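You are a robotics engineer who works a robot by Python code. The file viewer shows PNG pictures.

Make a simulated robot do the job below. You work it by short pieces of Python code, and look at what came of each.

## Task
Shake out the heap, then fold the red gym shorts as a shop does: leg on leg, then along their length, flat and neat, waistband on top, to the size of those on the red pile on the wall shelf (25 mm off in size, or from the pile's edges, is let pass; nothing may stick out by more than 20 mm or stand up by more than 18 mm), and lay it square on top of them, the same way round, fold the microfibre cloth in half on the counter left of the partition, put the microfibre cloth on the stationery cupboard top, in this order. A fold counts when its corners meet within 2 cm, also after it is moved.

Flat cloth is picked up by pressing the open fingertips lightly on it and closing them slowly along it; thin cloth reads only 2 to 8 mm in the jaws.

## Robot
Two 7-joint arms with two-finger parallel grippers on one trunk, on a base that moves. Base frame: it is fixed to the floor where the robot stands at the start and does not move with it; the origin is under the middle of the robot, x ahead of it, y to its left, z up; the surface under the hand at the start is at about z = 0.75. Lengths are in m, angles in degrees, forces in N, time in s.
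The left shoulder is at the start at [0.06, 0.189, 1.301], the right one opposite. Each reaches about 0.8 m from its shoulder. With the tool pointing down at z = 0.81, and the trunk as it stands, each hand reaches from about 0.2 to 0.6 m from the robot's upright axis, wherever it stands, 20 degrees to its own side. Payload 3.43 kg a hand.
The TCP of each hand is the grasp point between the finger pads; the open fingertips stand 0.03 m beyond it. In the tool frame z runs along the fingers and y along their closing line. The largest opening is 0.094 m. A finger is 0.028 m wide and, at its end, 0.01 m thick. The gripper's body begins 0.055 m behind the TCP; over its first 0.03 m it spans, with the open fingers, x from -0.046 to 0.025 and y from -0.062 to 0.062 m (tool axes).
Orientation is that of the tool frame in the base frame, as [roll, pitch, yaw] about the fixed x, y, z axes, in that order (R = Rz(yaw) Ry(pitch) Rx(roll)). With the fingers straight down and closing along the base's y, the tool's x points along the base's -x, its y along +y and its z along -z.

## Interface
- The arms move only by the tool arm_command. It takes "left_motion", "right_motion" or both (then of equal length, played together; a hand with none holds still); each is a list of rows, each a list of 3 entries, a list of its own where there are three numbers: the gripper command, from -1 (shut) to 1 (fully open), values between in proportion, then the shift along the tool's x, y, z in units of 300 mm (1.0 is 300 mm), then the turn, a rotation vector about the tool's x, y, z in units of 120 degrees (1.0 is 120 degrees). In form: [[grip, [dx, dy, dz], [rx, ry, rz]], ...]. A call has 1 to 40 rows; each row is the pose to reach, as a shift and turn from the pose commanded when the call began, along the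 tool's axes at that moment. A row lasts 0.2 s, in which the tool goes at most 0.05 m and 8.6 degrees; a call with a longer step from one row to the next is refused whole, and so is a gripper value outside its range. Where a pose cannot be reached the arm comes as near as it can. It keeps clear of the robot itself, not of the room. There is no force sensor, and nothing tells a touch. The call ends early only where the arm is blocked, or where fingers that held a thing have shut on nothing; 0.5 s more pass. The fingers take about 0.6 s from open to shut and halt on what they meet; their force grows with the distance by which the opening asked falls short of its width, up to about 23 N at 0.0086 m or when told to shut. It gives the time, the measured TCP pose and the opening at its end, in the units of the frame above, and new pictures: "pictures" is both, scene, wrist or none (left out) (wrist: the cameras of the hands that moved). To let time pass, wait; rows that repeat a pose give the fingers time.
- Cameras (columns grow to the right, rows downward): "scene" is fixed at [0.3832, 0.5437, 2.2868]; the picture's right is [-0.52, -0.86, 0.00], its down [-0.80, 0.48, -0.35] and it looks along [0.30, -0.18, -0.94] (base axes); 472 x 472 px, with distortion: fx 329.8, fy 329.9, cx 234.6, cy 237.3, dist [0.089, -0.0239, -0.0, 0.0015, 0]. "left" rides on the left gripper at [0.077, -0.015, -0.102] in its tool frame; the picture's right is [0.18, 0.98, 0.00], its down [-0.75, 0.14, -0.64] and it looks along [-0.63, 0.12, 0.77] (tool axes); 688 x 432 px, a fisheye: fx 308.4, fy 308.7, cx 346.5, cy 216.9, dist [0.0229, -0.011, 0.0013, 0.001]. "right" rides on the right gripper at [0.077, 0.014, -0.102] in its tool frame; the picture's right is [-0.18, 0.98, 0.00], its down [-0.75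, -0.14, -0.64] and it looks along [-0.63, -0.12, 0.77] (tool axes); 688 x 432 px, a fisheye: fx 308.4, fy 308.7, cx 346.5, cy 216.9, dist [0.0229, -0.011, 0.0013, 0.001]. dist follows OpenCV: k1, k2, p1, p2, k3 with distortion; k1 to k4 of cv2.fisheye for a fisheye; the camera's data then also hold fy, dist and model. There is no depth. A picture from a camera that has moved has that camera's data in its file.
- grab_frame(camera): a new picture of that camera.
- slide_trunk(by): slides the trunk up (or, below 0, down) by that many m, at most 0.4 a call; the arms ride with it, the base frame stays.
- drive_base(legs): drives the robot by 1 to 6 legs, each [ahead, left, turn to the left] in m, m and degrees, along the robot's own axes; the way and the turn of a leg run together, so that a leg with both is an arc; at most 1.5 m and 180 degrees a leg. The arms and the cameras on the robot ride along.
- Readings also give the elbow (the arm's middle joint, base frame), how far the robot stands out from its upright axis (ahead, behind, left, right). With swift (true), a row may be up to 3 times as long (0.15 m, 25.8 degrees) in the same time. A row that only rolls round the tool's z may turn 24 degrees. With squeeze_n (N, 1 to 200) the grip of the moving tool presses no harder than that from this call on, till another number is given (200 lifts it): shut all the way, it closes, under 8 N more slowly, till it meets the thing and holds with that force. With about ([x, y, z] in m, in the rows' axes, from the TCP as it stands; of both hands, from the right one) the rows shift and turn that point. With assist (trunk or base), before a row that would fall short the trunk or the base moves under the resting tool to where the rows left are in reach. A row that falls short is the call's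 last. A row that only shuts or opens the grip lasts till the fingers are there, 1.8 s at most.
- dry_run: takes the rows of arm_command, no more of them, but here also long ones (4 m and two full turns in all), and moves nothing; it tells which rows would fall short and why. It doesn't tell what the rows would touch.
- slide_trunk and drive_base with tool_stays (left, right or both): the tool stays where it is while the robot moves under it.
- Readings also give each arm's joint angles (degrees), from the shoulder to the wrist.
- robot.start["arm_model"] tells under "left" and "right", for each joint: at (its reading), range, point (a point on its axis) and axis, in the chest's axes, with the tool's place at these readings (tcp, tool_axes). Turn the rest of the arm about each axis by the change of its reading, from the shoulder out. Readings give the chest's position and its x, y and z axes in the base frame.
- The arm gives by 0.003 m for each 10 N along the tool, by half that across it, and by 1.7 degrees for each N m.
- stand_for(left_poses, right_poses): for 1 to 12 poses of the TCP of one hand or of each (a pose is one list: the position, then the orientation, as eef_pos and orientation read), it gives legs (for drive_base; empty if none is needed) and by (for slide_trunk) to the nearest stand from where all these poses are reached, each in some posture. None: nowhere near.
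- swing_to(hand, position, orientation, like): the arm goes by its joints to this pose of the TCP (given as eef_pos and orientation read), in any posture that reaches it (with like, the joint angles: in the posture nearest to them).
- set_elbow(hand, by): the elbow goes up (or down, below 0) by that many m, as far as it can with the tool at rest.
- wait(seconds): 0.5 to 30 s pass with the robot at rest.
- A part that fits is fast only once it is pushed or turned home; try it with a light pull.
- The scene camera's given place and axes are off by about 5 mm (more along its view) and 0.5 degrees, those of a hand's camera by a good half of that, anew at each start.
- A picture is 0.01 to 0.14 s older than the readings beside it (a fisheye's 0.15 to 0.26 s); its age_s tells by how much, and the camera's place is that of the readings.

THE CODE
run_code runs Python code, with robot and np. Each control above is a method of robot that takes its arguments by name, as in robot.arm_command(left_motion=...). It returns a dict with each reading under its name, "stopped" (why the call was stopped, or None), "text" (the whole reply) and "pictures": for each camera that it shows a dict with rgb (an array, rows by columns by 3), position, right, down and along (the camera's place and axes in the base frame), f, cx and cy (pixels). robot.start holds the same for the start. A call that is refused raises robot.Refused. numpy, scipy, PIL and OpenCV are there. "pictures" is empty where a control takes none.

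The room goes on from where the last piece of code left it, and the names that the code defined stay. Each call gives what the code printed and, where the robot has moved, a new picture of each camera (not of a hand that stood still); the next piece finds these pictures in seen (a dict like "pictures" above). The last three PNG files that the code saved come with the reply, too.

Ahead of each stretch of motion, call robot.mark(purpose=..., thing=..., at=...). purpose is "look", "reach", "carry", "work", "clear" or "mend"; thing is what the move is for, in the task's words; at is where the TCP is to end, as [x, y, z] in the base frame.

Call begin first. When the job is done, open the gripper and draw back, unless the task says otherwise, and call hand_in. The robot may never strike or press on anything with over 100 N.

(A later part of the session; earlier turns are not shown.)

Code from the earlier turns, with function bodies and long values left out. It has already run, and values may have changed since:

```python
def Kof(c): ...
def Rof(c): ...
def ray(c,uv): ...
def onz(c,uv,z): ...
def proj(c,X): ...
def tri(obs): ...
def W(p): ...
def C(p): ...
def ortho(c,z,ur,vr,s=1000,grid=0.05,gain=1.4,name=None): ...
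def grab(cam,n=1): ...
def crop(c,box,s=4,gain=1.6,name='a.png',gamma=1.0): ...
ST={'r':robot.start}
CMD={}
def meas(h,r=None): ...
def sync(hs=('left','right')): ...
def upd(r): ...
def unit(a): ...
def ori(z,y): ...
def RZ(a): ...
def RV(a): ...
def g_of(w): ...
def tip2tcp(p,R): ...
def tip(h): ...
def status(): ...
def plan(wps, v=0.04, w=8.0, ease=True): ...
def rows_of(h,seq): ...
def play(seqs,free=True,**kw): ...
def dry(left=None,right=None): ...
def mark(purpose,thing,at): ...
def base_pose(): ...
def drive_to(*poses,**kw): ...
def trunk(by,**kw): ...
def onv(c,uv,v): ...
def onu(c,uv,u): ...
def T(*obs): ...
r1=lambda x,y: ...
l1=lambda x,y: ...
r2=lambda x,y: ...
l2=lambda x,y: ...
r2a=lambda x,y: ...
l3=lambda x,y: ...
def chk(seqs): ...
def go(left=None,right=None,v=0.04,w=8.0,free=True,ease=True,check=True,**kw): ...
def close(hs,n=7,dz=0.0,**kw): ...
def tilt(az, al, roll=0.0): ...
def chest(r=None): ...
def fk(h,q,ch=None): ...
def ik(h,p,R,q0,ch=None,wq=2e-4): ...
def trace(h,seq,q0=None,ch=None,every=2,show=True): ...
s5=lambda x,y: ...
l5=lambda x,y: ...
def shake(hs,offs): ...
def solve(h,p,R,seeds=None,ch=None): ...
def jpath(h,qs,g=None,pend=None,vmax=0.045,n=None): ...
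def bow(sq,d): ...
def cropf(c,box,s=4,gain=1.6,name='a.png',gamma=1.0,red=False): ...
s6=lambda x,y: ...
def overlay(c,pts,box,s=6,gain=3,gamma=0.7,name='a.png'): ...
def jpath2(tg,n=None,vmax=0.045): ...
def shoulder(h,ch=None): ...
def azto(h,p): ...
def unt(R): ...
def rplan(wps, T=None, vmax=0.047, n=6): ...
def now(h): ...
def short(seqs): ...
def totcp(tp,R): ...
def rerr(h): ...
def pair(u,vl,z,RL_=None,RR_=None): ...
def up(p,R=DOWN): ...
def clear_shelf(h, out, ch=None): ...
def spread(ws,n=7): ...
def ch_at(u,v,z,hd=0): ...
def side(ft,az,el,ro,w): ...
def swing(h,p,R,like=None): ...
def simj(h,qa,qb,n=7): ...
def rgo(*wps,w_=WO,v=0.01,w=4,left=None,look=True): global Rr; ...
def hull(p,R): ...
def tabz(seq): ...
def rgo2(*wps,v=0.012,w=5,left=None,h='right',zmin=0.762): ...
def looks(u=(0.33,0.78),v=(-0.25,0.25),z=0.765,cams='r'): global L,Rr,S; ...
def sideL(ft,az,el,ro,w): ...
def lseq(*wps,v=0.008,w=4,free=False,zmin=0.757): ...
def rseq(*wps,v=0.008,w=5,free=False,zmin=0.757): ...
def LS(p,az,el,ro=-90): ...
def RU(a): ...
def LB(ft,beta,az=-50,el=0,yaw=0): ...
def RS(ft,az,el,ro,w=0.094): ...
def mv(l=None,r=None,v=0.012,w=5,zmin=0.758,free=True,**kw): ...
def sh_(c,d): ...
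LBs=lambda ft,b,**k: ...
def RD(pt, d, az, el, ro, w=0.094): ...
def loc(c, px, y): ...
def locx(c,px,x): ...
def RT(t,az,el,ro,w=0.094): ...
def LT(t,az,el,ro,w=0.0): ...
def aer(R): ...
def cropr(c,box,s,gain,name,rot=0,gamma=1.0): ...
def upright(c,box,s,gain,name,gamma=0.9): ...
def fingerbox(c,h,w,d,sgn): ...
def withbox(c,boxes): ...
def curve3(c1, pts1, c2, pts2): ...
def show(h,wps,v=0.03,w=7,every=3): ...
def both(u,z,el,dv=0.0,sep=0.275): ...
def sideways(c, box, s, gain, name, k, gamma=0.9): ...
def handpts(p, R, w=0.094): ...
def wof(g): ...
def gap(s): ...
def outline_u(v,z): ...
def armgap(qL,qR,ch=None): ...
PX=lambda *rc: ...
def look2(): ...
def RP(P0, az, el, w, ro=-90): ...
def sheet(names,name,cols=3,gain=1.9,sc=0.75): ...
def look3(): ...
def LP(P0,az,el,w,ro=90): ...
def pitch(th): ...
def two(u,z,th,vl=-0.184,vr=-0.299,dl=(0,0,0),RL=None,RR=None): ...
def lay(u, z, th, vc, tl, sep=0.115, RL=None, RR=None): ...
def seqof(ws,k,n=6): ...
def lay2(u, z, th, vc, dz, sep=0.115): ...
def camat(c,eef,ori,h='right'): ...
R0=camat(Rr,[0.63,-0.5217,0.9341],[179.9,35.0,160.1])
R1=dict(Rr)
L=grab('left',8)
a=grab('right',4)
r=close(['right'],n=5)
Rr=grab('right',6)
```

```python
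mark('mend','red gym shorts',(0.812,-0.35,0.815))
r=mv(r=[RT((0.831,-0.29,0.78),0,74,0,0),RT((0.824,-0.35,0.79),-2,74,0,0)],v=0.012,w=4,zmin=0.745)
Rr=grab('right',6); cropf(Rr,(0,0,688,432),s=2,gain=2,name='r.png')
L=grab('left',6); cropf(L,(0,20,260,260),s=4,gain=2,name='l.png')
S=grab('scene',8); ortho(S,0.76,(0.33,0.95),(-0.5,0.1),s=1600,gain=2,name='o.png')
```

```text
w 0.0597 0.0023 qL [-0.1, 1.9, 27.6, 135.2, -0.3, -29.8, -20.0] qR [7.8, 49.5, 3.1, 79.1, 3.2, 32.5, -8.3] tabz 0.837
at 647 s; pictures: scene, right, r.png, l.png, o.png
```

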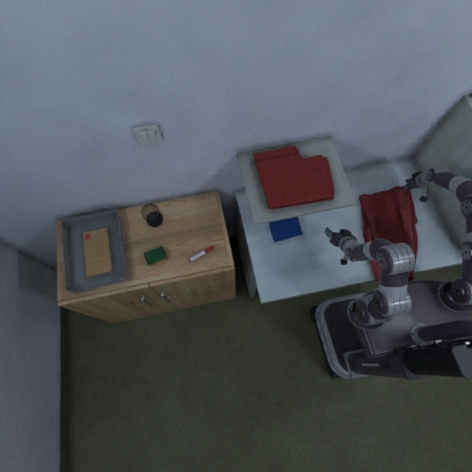

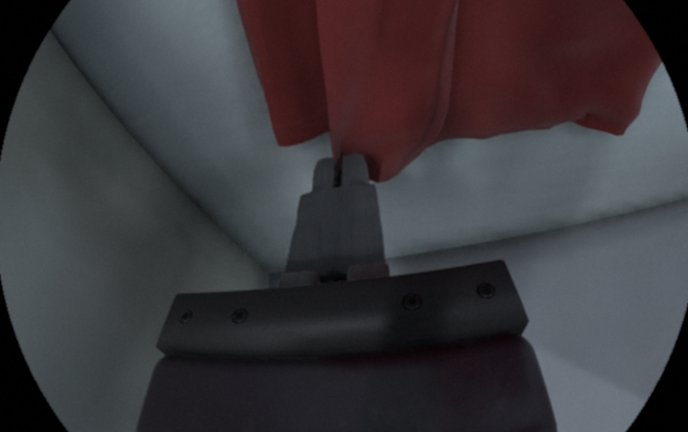

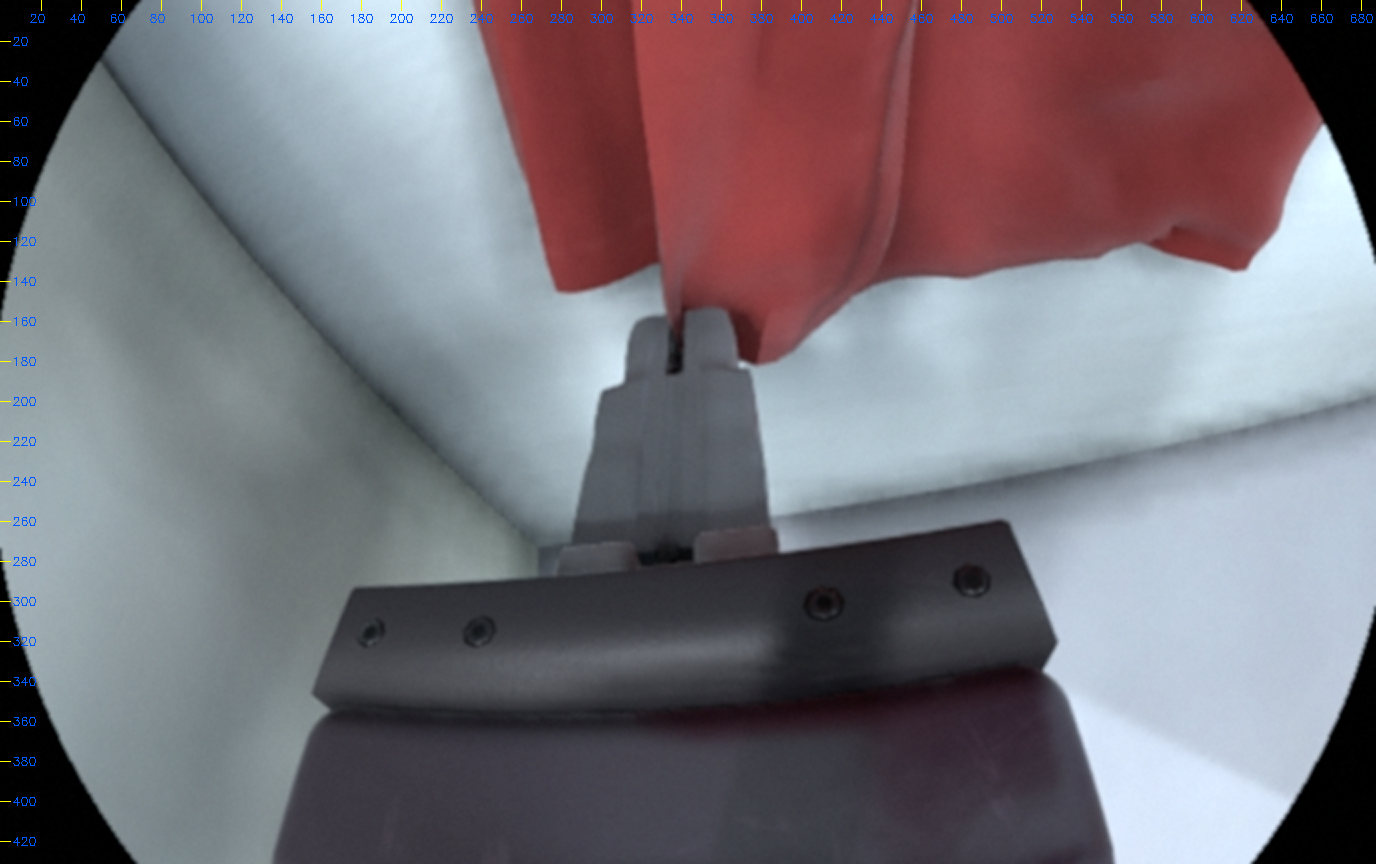

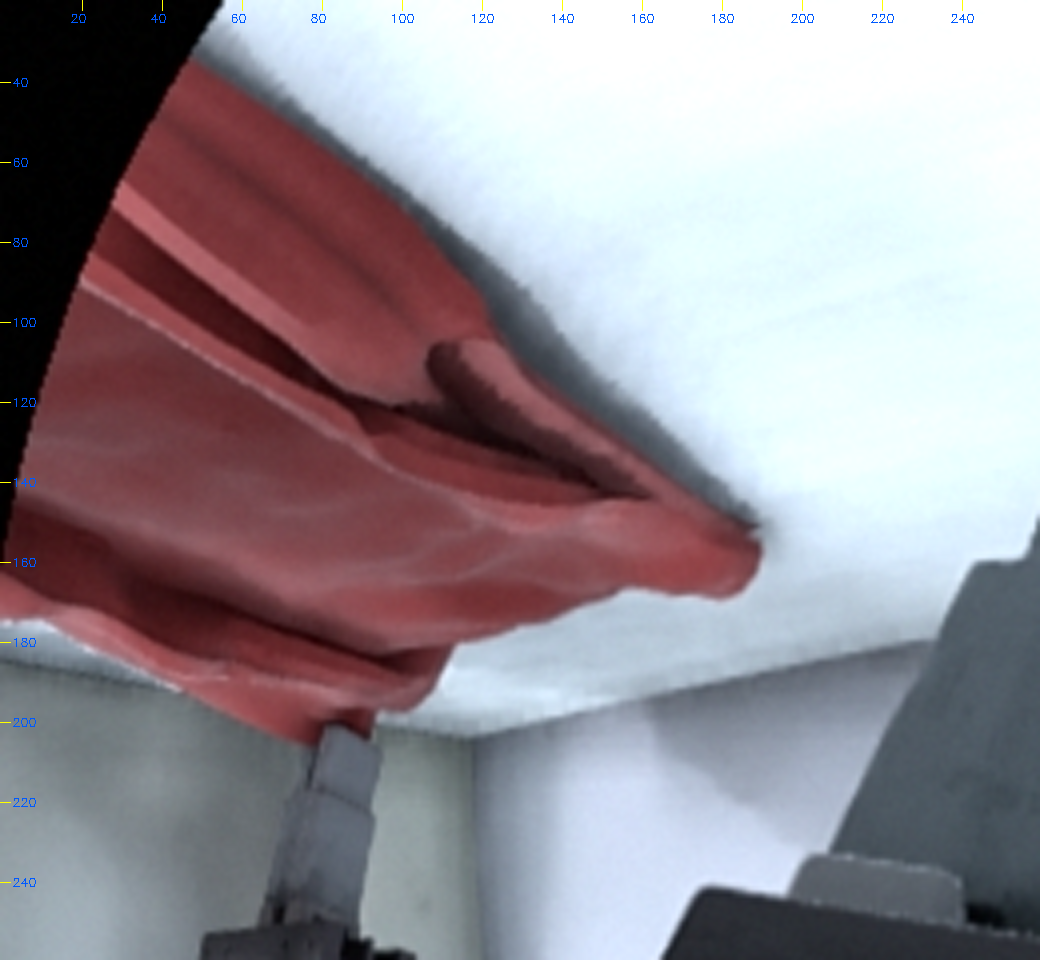

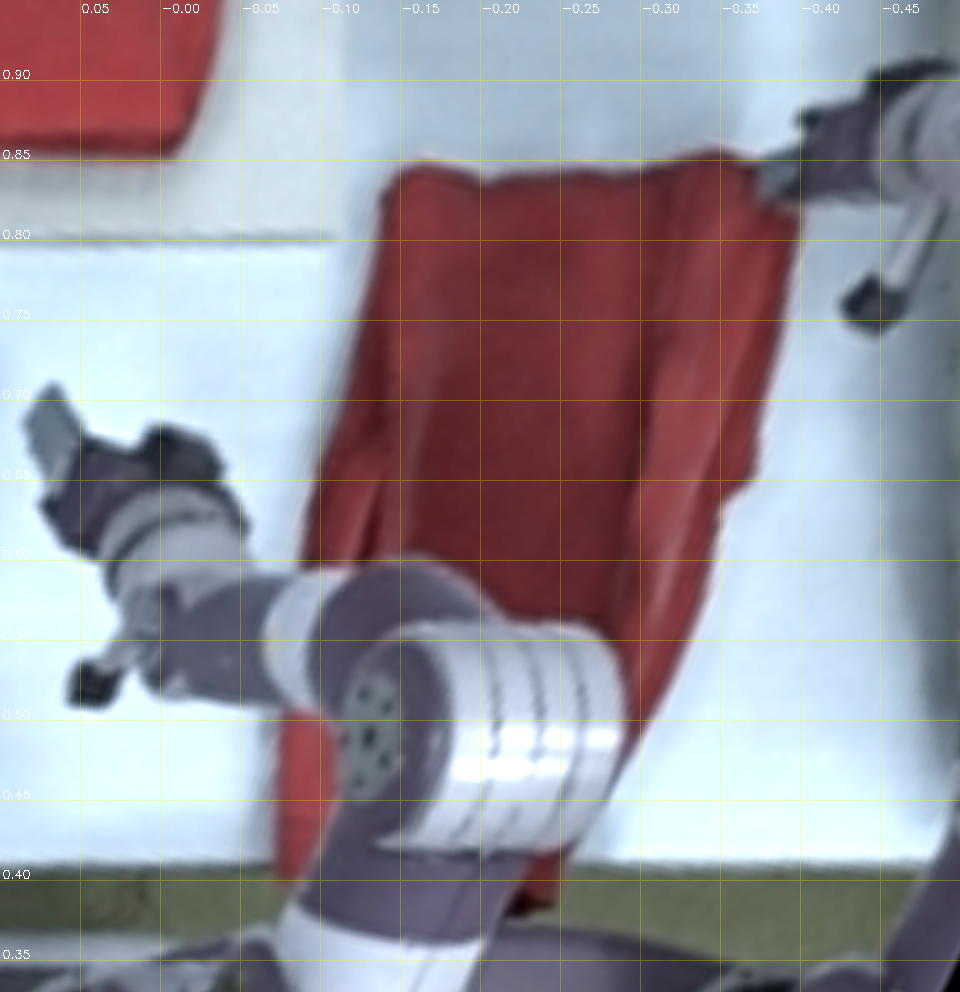

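```python
print('inner',T((L,(189,158)),(Rr,(622,133))), 'low outer',C(onz(Rr,(278,145),0.765)[0]))
def shaz(h,t):
    p,hd=base_pose(); s=np.array([p[0],p[1],0])+RZ(hd)@np.array([0.058,0.189 if h=='left' else -0.189,0])
    return float(np.degrees(np.arctan2(t[1]-s[1],t[0]-s[0])))
def LS(t,el,ro,w=0.0): return LT(t,shaz('left',t),el,ro,w)
def RS(t,el,ro,w=0.0): return RT(t,shaz('right',t),el,ro,w)
wl=[LS((0.70,0.0,0.85),50,14,0.04),LS((0.76,-0.09,0.84),55,7,0.02),LS((0.812,-0.152,0.81),60,0,0)]
s=show('left',wl,v=0.025,w=5,every=1)
print([round(min(np.linalg.norm(a-b) for a in handpts(p,R,0.02) for b in handpts(*CMD['right'],0.0)),3) for p,R,g in s['left'][-2:]])
```

```text
inner (array([ 0.859 , -0.1406,  0.757 ]), [0.0014, 0.0014]) low outer [ 0.8192 -0.388   0.765 ]
left rows 12 short []
0 [ -2.   3.  27. 134.   1. -29. -20.] err 0.000 0.0 elb [0.39 0.09 1.28] wr [0.5  0.09 1.03]
1 [ -6.   5.  26. 131.   2. -25. -19.] err 0.000 0.0 elb [0.4  0.08 1.28] wr [0.51 0.07 1.03]
2 [ -9.   8.  25. 128.   3. -22. -18.] err 0.000 0.0 elb [0.4  0.08 1.27] wr [0.53 0.06 1.03]
3 [-12.  11.  23. 124.   2. -18. -16.] err 0.000 0.0 elb [0.41 0.07 1.27] wr [0.55 0.04 1.03]
4 [-15.  14.  22. 119.   3. -14. -15.] err 0.000 0.0 elb [0.42 0.06 1.26] wr [0.57 0.02 1.03]
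5 [-17.  18.  20. 114.   5. -10. -15.] err 0.000 0.0 elb [0.44 0.05 1.25] wr [ 0.59 -0.    1.03]
6 [-19.  22.  17. 109.   8.  -5. -17.] err 0.000 0.0 elb [0.45 0.04 1.25] wr [ 0.61 -0.02  1.03]
7 [-21.  29.  11. 106.  13.  -1. -20.] err 0.000 0.0 elb [0.46 0.02 1.24] wr [ 0.63 -0.04  1.03]
8 [-22.  32.  13.  98.  -6.   4.   1.] err 0.000 0.0 elb [0.47 0.01 1.22] wr [ 0.65 -0.06  1.03]
9 [-23.  38.  10.  91.  -3.   9.   1.] err 0.000 0.0 elb [0.49 0.   1.21] wr [ 0.68 -0.08  1.02]
10 [-24.  43.   8.  84.  -1.  14.   1.] err 0.000 0.0 elb [ 0.5  -0.01  1.19] wr [ 0.7  -0.1   1.02]
11 [-25.  45.   8.  81.  -1.  16.   1.] err 0.000 0.0 elb [ 0.51 -0.01  1.18] wr [ 0.71 -0.1   1.01]
shelf 0.096
[np.float64(0.088), np.float64(0.081)]
at 647 s; pictures: scene
```

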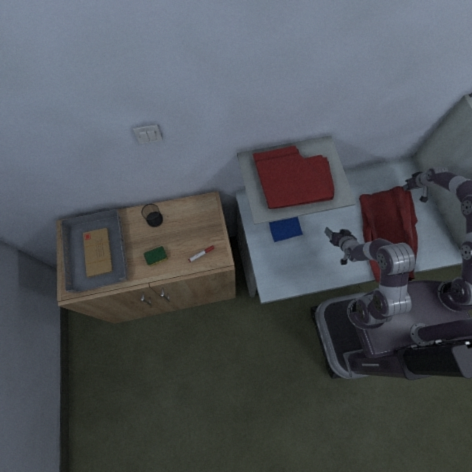

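```python
mark('mend','red gym shorts',(0.80,-0.145,0.835))
r=mv(l=wl,v=0.025,w=5)
L=grab('left',6); cropf(L,(0,0,688,432),s=2,gain=1.8,name='l.png')
Rr=grab('right',6)
ortho(L,0.76,(0.62,0.92),(-0.42,-0.02),s=3000,gain=1.8,name='ol.png')
S=grab('scene',8); ortho(S,0.76,(0.33,0.95),(-0.5,0.1),s=1600,gain=2,name='o.png')
```

```text
w 0.0 0.0023 qL [-24.6, 47.4, 3.3, 84.6, 0.2, 14.6, -0.1] qR [7.7, 47.6, 7.6, 76.5, 3.1, 32.5, -8.2] tabz 0.86
at 650 s; pictures: scene, left, l.png, ol.png, o.png
```

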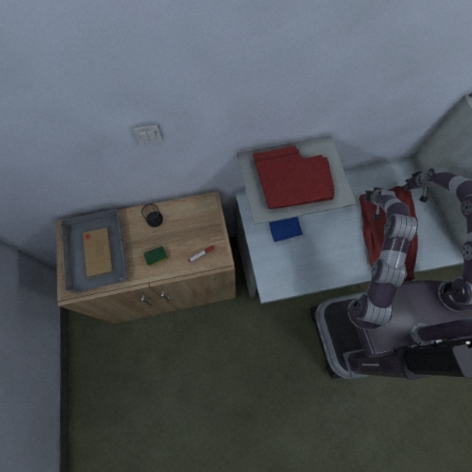

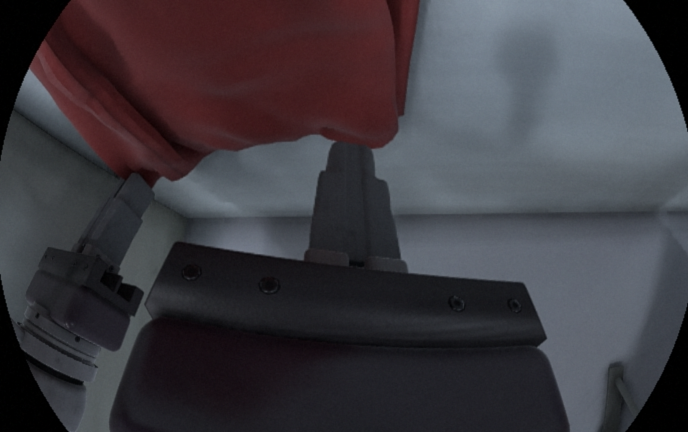

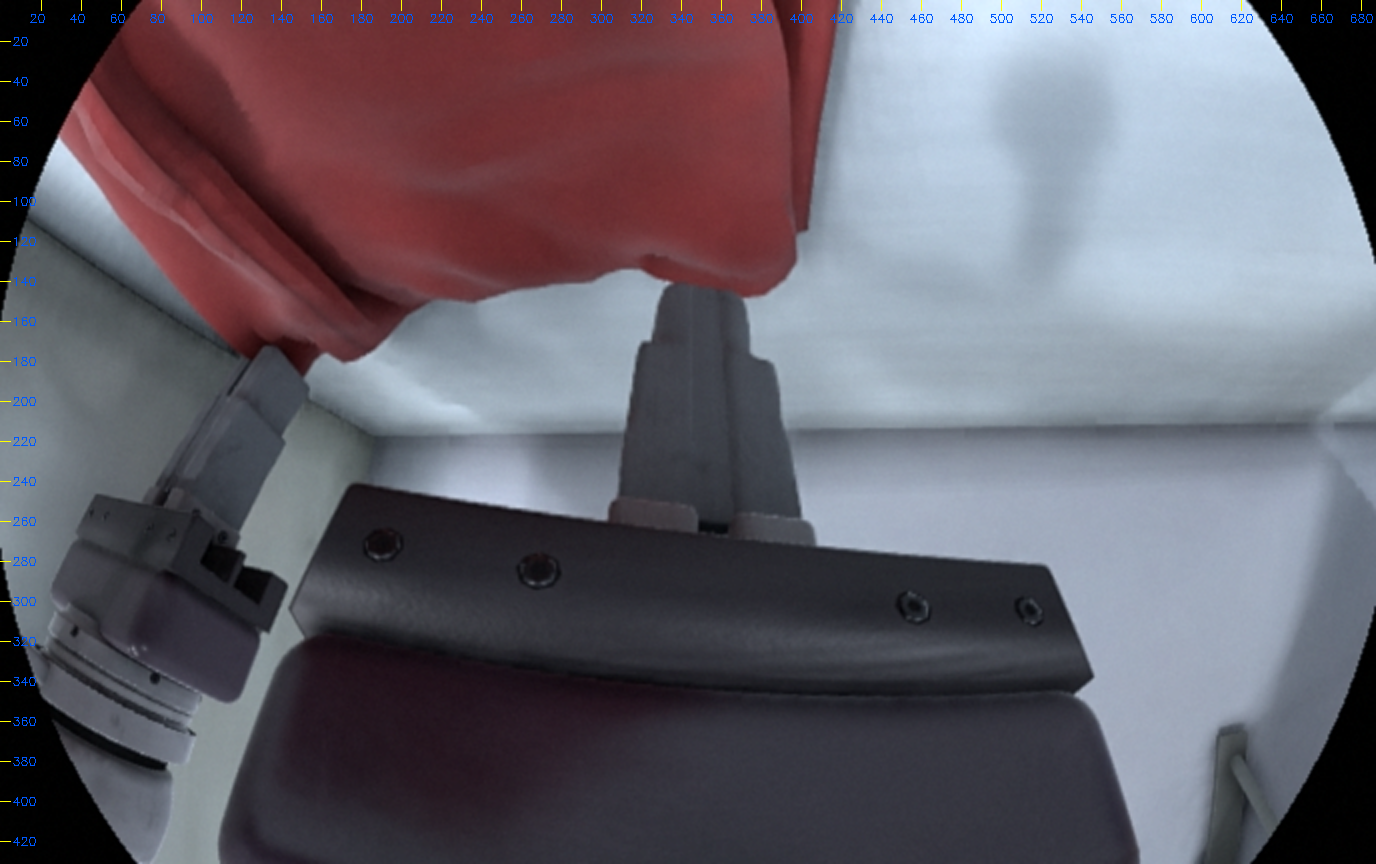

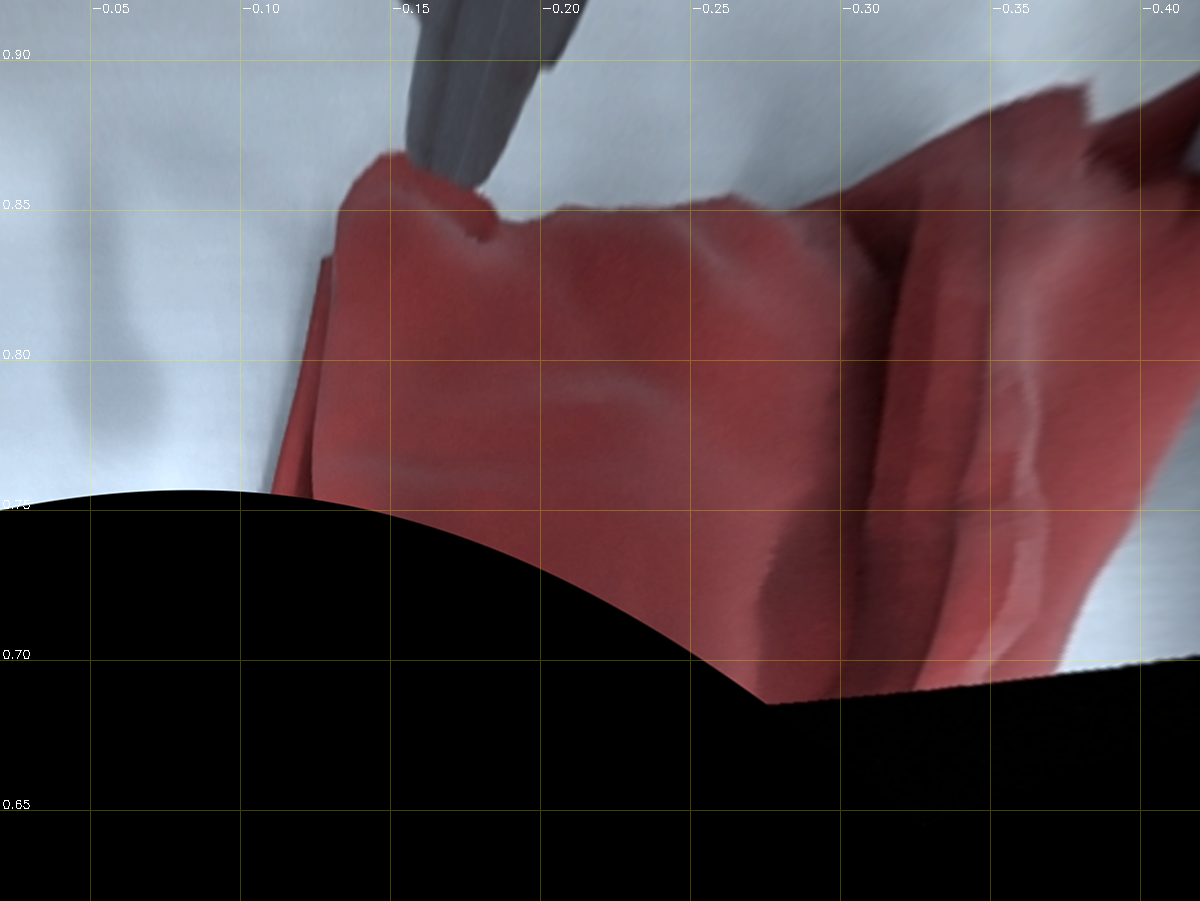

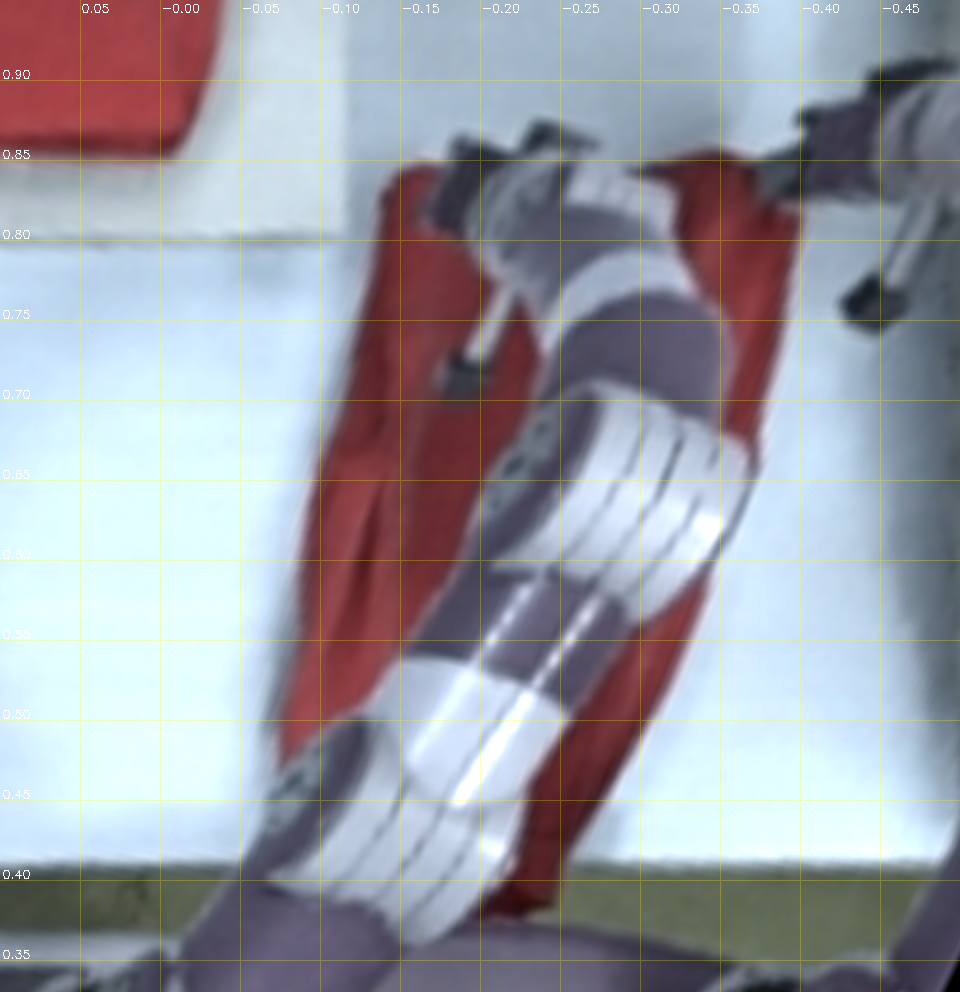

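```python
mark('mend','red gym shorts',(0.80,-0.147,0.79))
r=mv(l=[LS((0.813,-0.152,0.7635),60,0,0)],v=0.012,w=5,zmin=0.745,free=False); print(ST['err'])
mark('mend','red gym shorts',(0.805,-0.355,0.885))
r=mv(r=[RT((0.813,-0.358,0.86),-3,72,0,0)],v=0.014,w=4,zmin=0.745,free=False); print(ST['err'])
Rr=grab('right',6); cropf(Rr,(0,0,688,432),s=2,gain=2,name='r.png')
L=grab('left',6); cropf(L,(0,0,688,432),s=2,gain=1.8,name='l.png')
S=grab('scene',8); ortho(S,0.76,(0.33,0.95),(-0.5,0.1),s=1600,gain=2,name='o.png')
```

```text
w 0.0 0.0023 qL [-24.4, 52.0, 5.6, 82.9, 1.2, 9.3, -1.1] qR [7.7, 47.6, 7.6, 76.4, 3.2, 32.5, -8.2] tabz 0.813
{'left': array([-0.0003,  0.0002,  0.0009])}
w 0.0 0.0023 qL [-24.4, 52.1, 5.6, 82.9, 1.2, 9.3, -1.2] qR [8.6, 38.0, 6.6, 81.6, 2.8, 35.5, -7.7] tabz 0.869
{'right': array([-0.0002,  0.0002, -0.0009])}
at 653 s; pictures: scene, right, left, r.png, l.png, o.png
```

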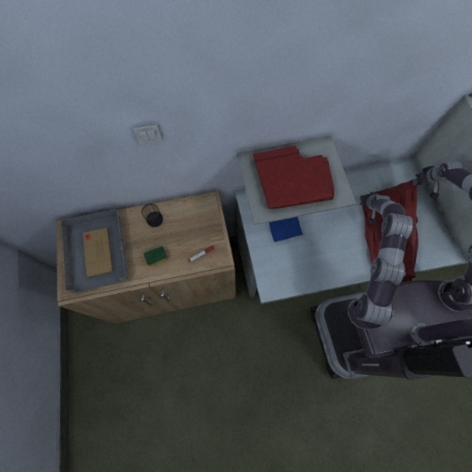

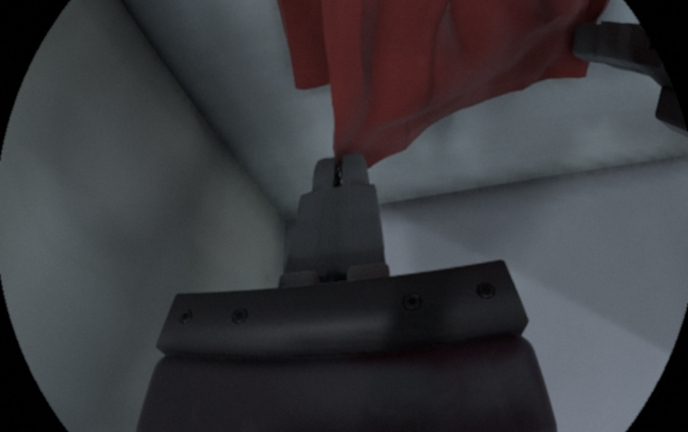

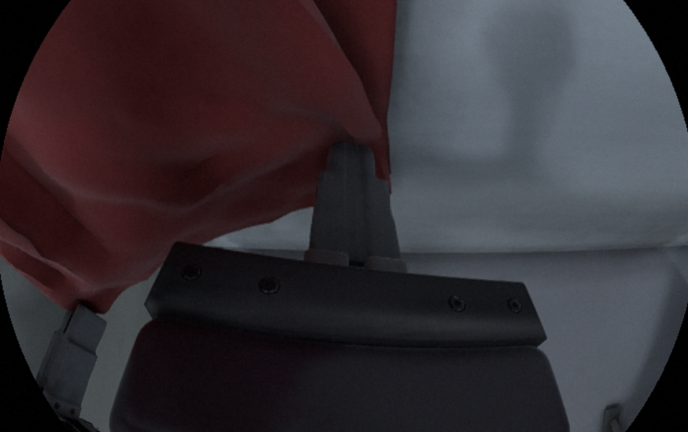

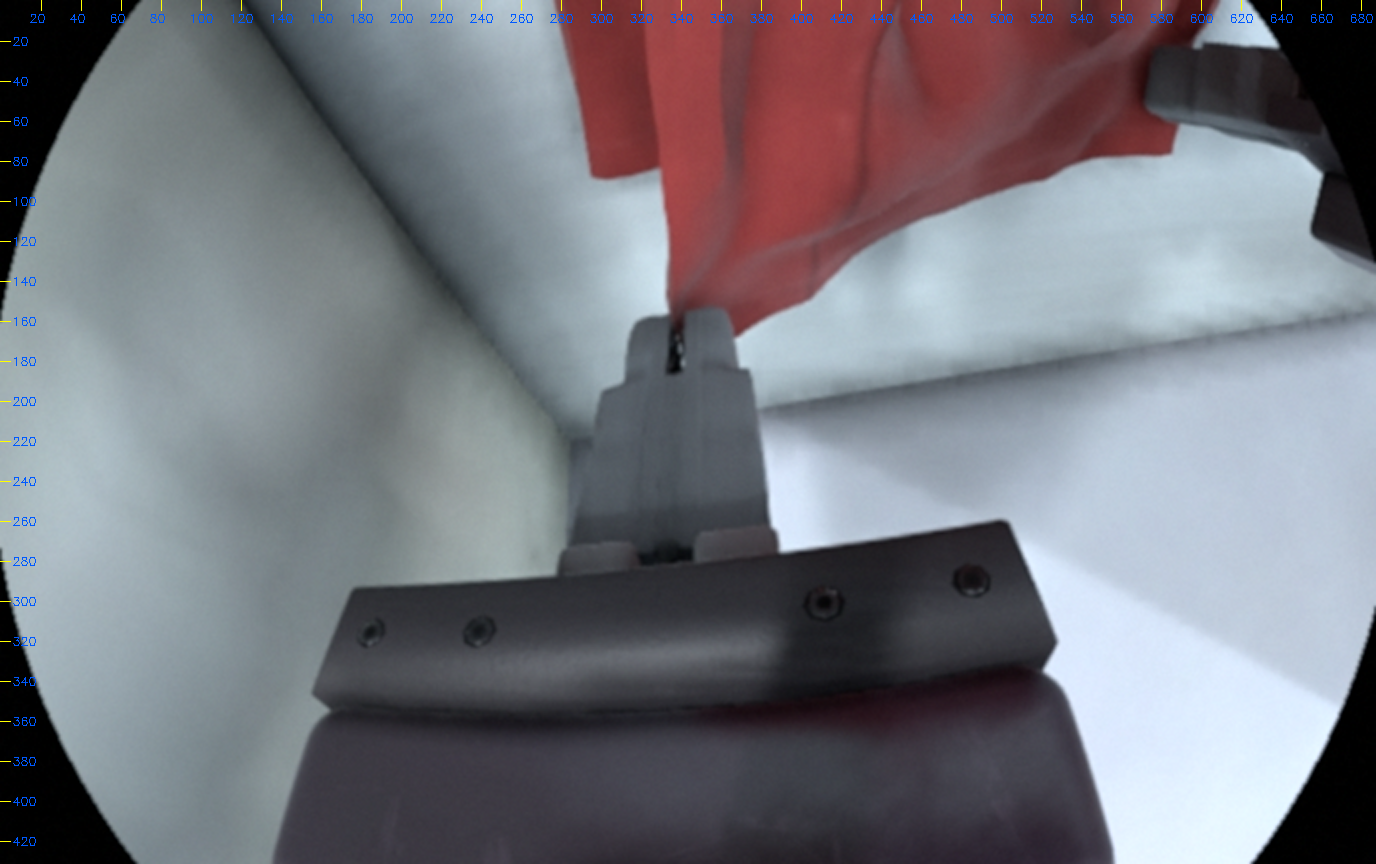

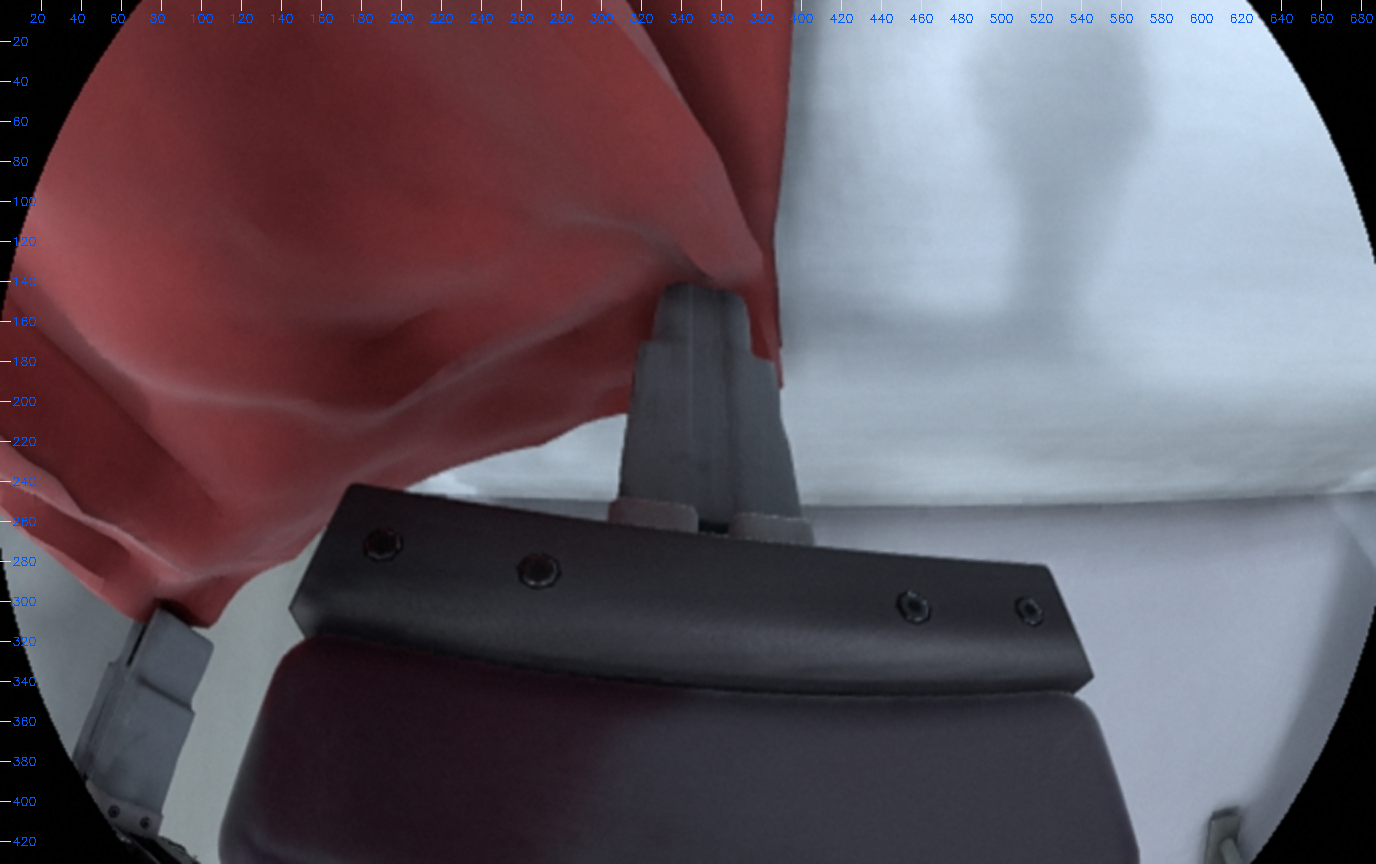

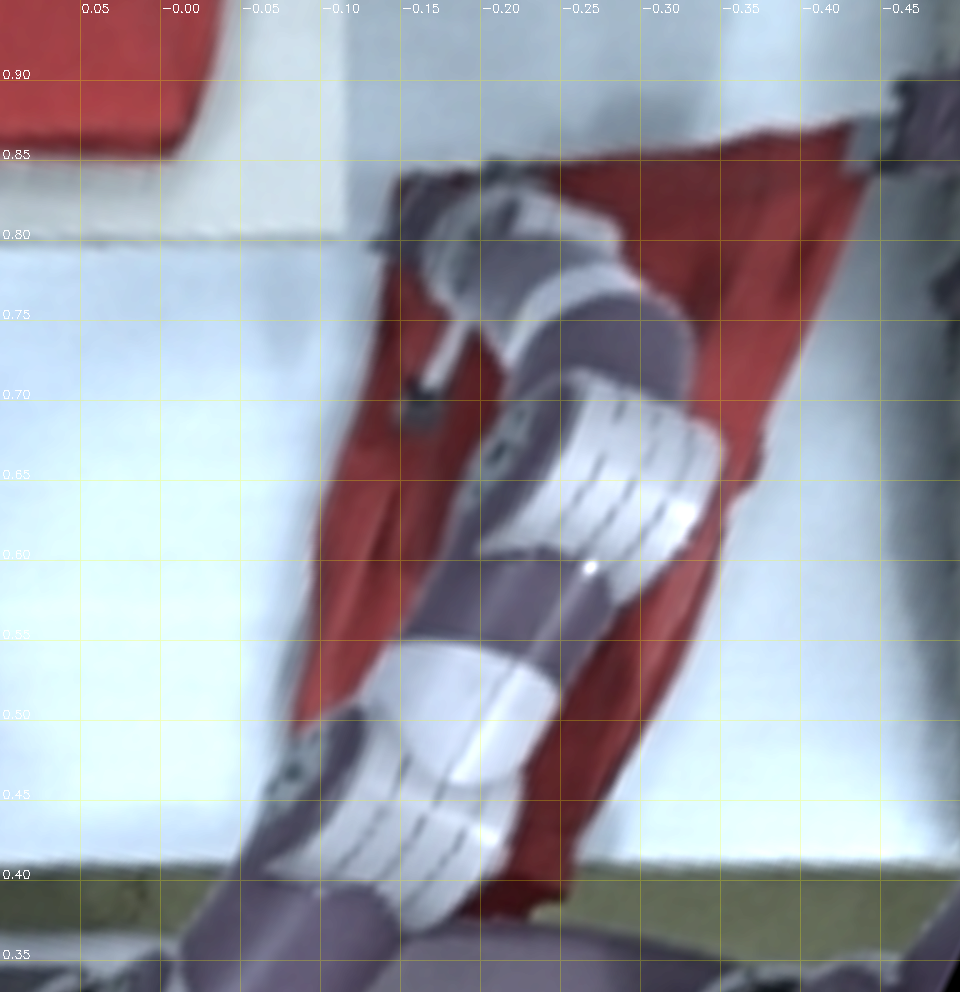

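```python
mark('mend','red gym shorts',(0.805,-0.385,0.80))
r=mv(r=[RT((0.812,-0.377,0.815),-5,72,0,0),RT((0.811,-0.386,0.772),-6,72,0,0)],v=0.014,w=4,zmin=0.745,free=False); print(ST['err'])
Rr=grab('right',6); cropf(Rr,(0,0,688,432),s=2,gain=2,name='r.png')
L=grab('left',6); cropf(L,(0,0,688,432),s=2,gain=1.8,name='l.png')
S=grab('scene',8); ortho(S,0.76,(0.33,0.95),(-0.5,0.1),s=1600,gain=2,name='o.png')
```

```text
w 0.0 0.0023 qL [-24.4, 52.0, 5.6, 82.9, 1.2, 9.2, -1.2] qR [11.6, 45.7, 11.3, 80.0, 4.2, 24.6, -9.3] tabz 0.845
{'right': array([-0.0002, -0.0001, -0.0007])}
at 655 s; pictures: scene, right, r.png, l.png, o.png
```

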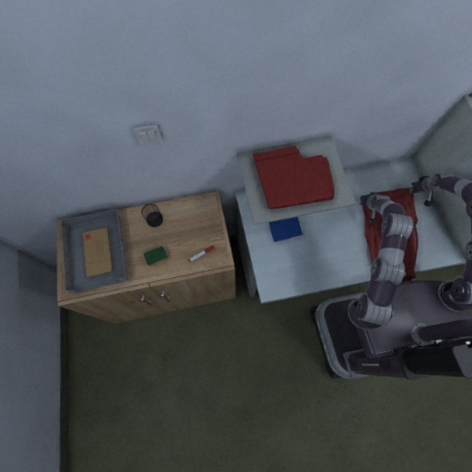

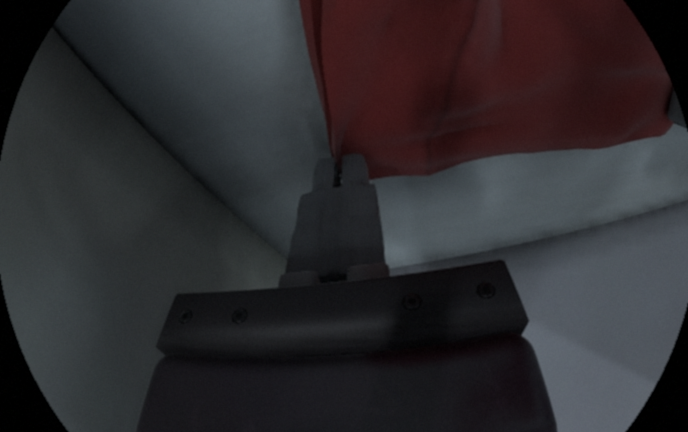

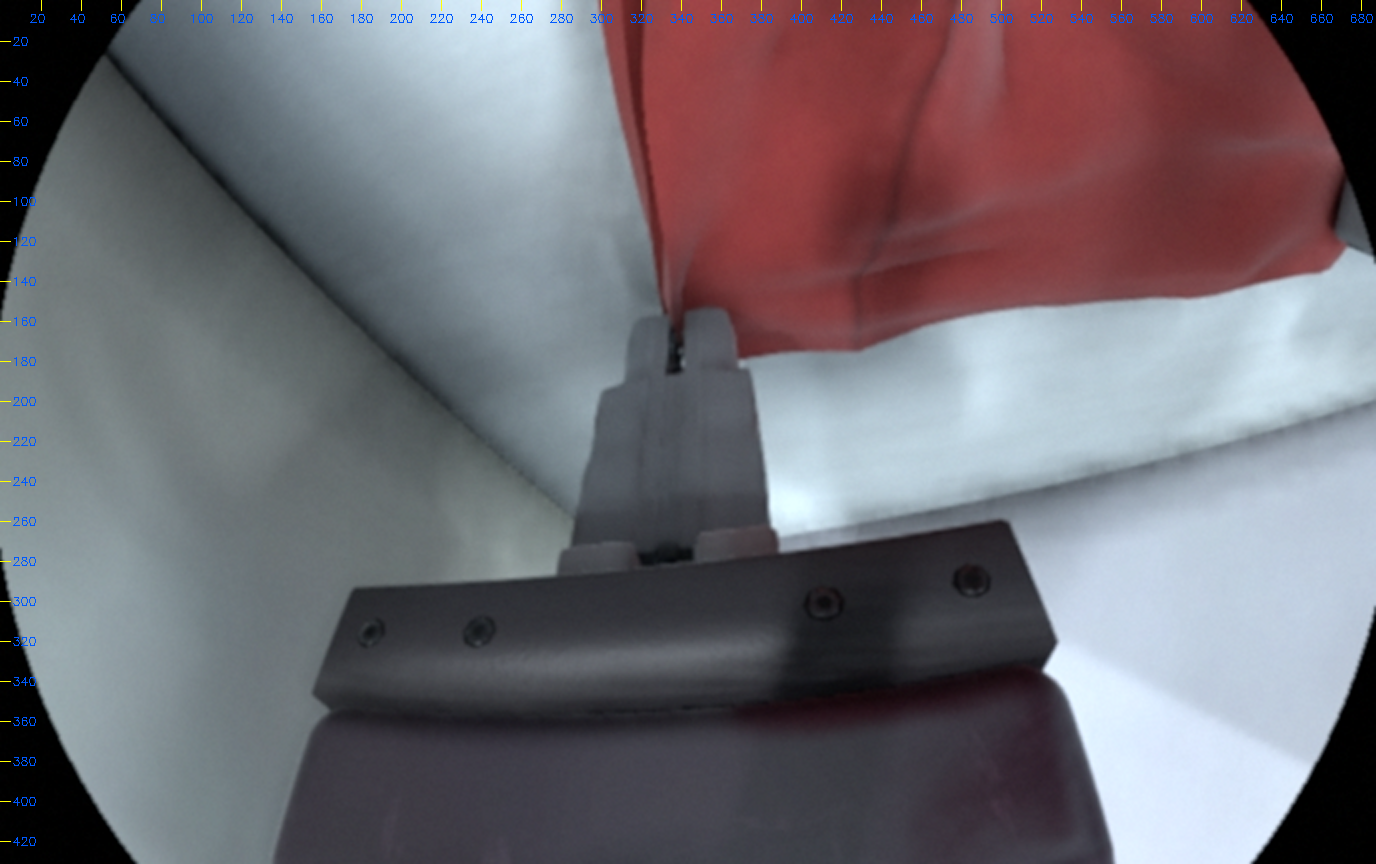

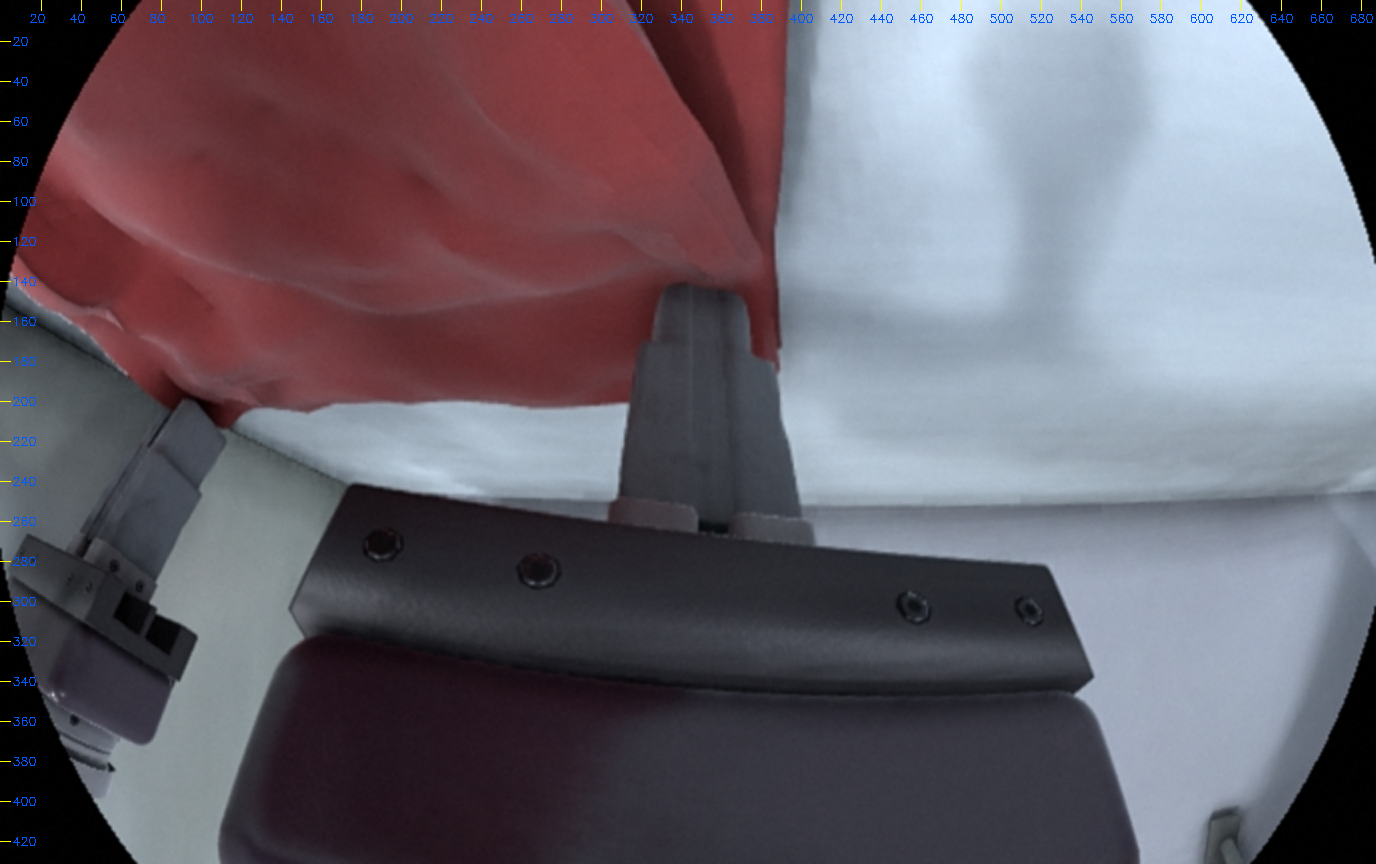

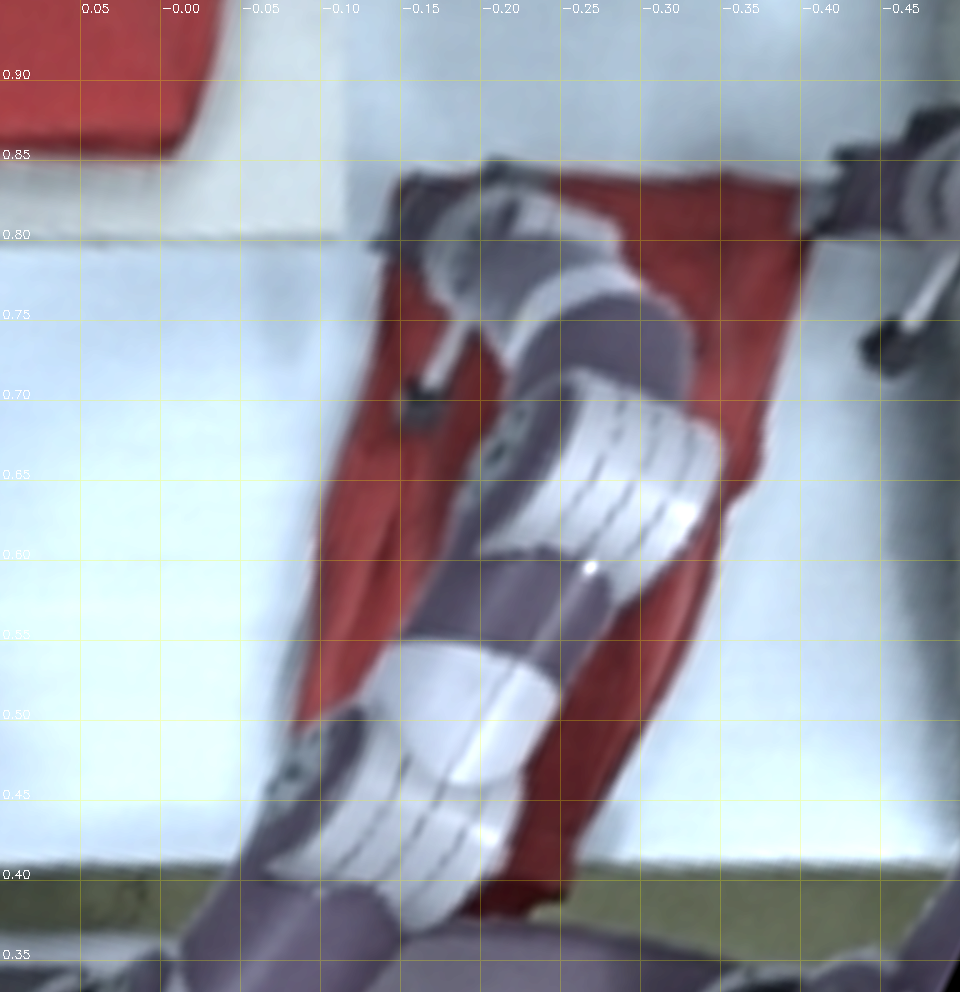

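```python
wl=[LS((0.808,-0.15,0.80),61,0,0),LS((0.73,-0.11,0.86),72,35,0.02),LS((0.625,-0.075,0.875),86,105,0.04)]
wr=[RT((0.811,-0.388,0.80),-6,72,0,0.03),RT((0.75,-0.37,0.85),-6,78,0,0.04),RT((0.62,-0.34,0.86),-6,84,0,0.04)]
s1=show('left',wl,v=0.025,w=8,every=2); s2=show('right',wr,v=0.025,w=8,every=2)
s=plan({'left':wl,'right':wr},v=0.025,w=8); print(gap(s))
```

```text
left rows 16 short []
0 [-25.  52.   5.  83.  -1.  11.   1.] err 0.000 0.0 elb [ 0.52 -0.02  1.16] wr [ 0.71 -0.1   0.98]
2 [-24.  46.   3.  85.   1.  19.  -8.] err 0.000 0.0 elb [ 0.51 -0.01  1.19] wr [ 0.7  -0.1   1.02]
4 [-24.  38.   3.  92.   2.  25. -25.] err 0.000 0.0 elb [0.48 0.   1.22] wr [ 0.68 -0.09  1.07]
6 [-24.  32.   3.  98.   1.  30. -40.] err 0.000 0.0 elb [0.46 0.01 1.25] wr [ 0.66 -0.08  1.09]
8 [-23.  28.   4. 102.   4.  32. -59.] err 0.000 0.0 elb [0.44 0.02 1.26] wr [ 0.65 -0.07  1.09]
10 [-23.  25.   4. 105.   4.  35. -76.] err 0.000 0.0 elb [0.43 0.03 1.27] wr [ 0.63 -0.06  1.1 ]
12 [-24.  23.   4. 107.   3.  38. -90.] err 0.000 0.0 elb [0.42 0.03 1.27] wr [ 0.62 -0.06  1.11]
14 [ -25.   22.    4.  109.    0.   41. -103.] err 0.000 0.0 elb [0.42 0.03 1.28] wr [ 0.61 -0.07  1.11]
15 [ -26.   22.    4.  109.   -0.   41. -105.] err 0.000 0.0 elb [0.42 0.03 1.28] wr [ 0.61 -0.07  1.11]
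shelf 0.115
right rows 10 short []
0 [12. 45. 11. 80.  4. 27. -9.] err 0.000 0.0 elb [ 0.53 -0.34  1.17] wr [ 0.74 -0.38  1.01]
2 [12. 39.  9. 82.  3. 34. -8.] err 0.000 0.0 elb [ 0.51 -0.33  1.2 ] wr [ 0.73 -0.38  1.05]
4 [11. 30. 10. 93.  2. 36. -6.] err 0.000 0.0 elb [ 0.47 -0.32  1.24] wr [ 0.69 -0.36  1.08]
6 [ 10.  22.  12. 103.   1.  35.  -5.] err 0.000 0.0 elb [ 0.44 -0.31  1.26] wr [ 0.65 -0.35  1.09]
8 [ 10.  13.  14. 113.   1.  33.  -5.] err 0.000 0.0 elb [ 0.41 -0.31  1.28] wr [ 0.6  -0.34  1.09]
9 [ 10.  12.  15. 115.   1.  33.  -4.] err 0.000 0.0 elb [ 0.4  -0.3   1.28] wr [ 0.6  -0.34  1.09]
shelf 0.39
[0.114 0.116 0.116 0.119 0.126 0.134 0.142 0.151 0.159 0.164 0.164 0.156
 0.148 0.14  0.134 0.131]
at 655 s; pictures: scene
```

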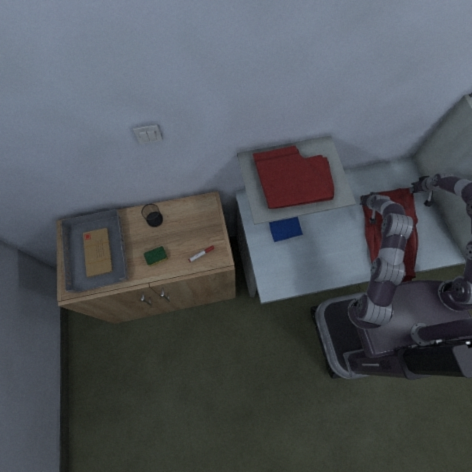

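```python
mark('clear','red gym shorts',(0.62,-0.34,0.89))
r=mv(r=[RT((0.811,-0.393,0.773),-6,72,0,0.02),RT((0.811,-0.393,0.775),-6,72,0,0.02)],v=0.004,w=4,zmin=0.745)
wr=[RT((0.811,-0.393,0.805),-6,72,0,0.03),RT((0.75,-0.37,0.85),-6,78,0,0.04),RT((0.62,-0.34,0.86),-6,84,0,0.04)]
r=mv(l=wl,r=wr,v=0.025,w=8,zmin=0.745)
Rr=grab('right',6); cropf(Rr,(0,0,688,432),s=2,gain=2,name='r.png')
L=grab('left',6); cropf(L,(0,0,688,432),s=2,gain=1.8,name='l.png')
S=grab('scene',8); ortho(S,0.76,(0.33,0.95),(-0.5,0.1),s=1600,gain=2,name='o.png')
```

```text
w 0.0 0.0213 qL [-24.4, 52.0, 5.6, 82.9, 1.1, 9.3, -1.1] qR [12.4, 45.8, 11.0, 79.5, 4.9, 25.6, -10.7] tabz 0.845
w 0.0399 0.0391 qL [-25.9, 20.7, 6.1, 108.2, -0.3, 40.6, -104.3] qR [9.5, 10.9, 15.9, 114.4, 0.5, 32.8, -3.8] tabz 0.823
at 660 s; pictures: scene, right, left, r.png, l.png, o.png
```

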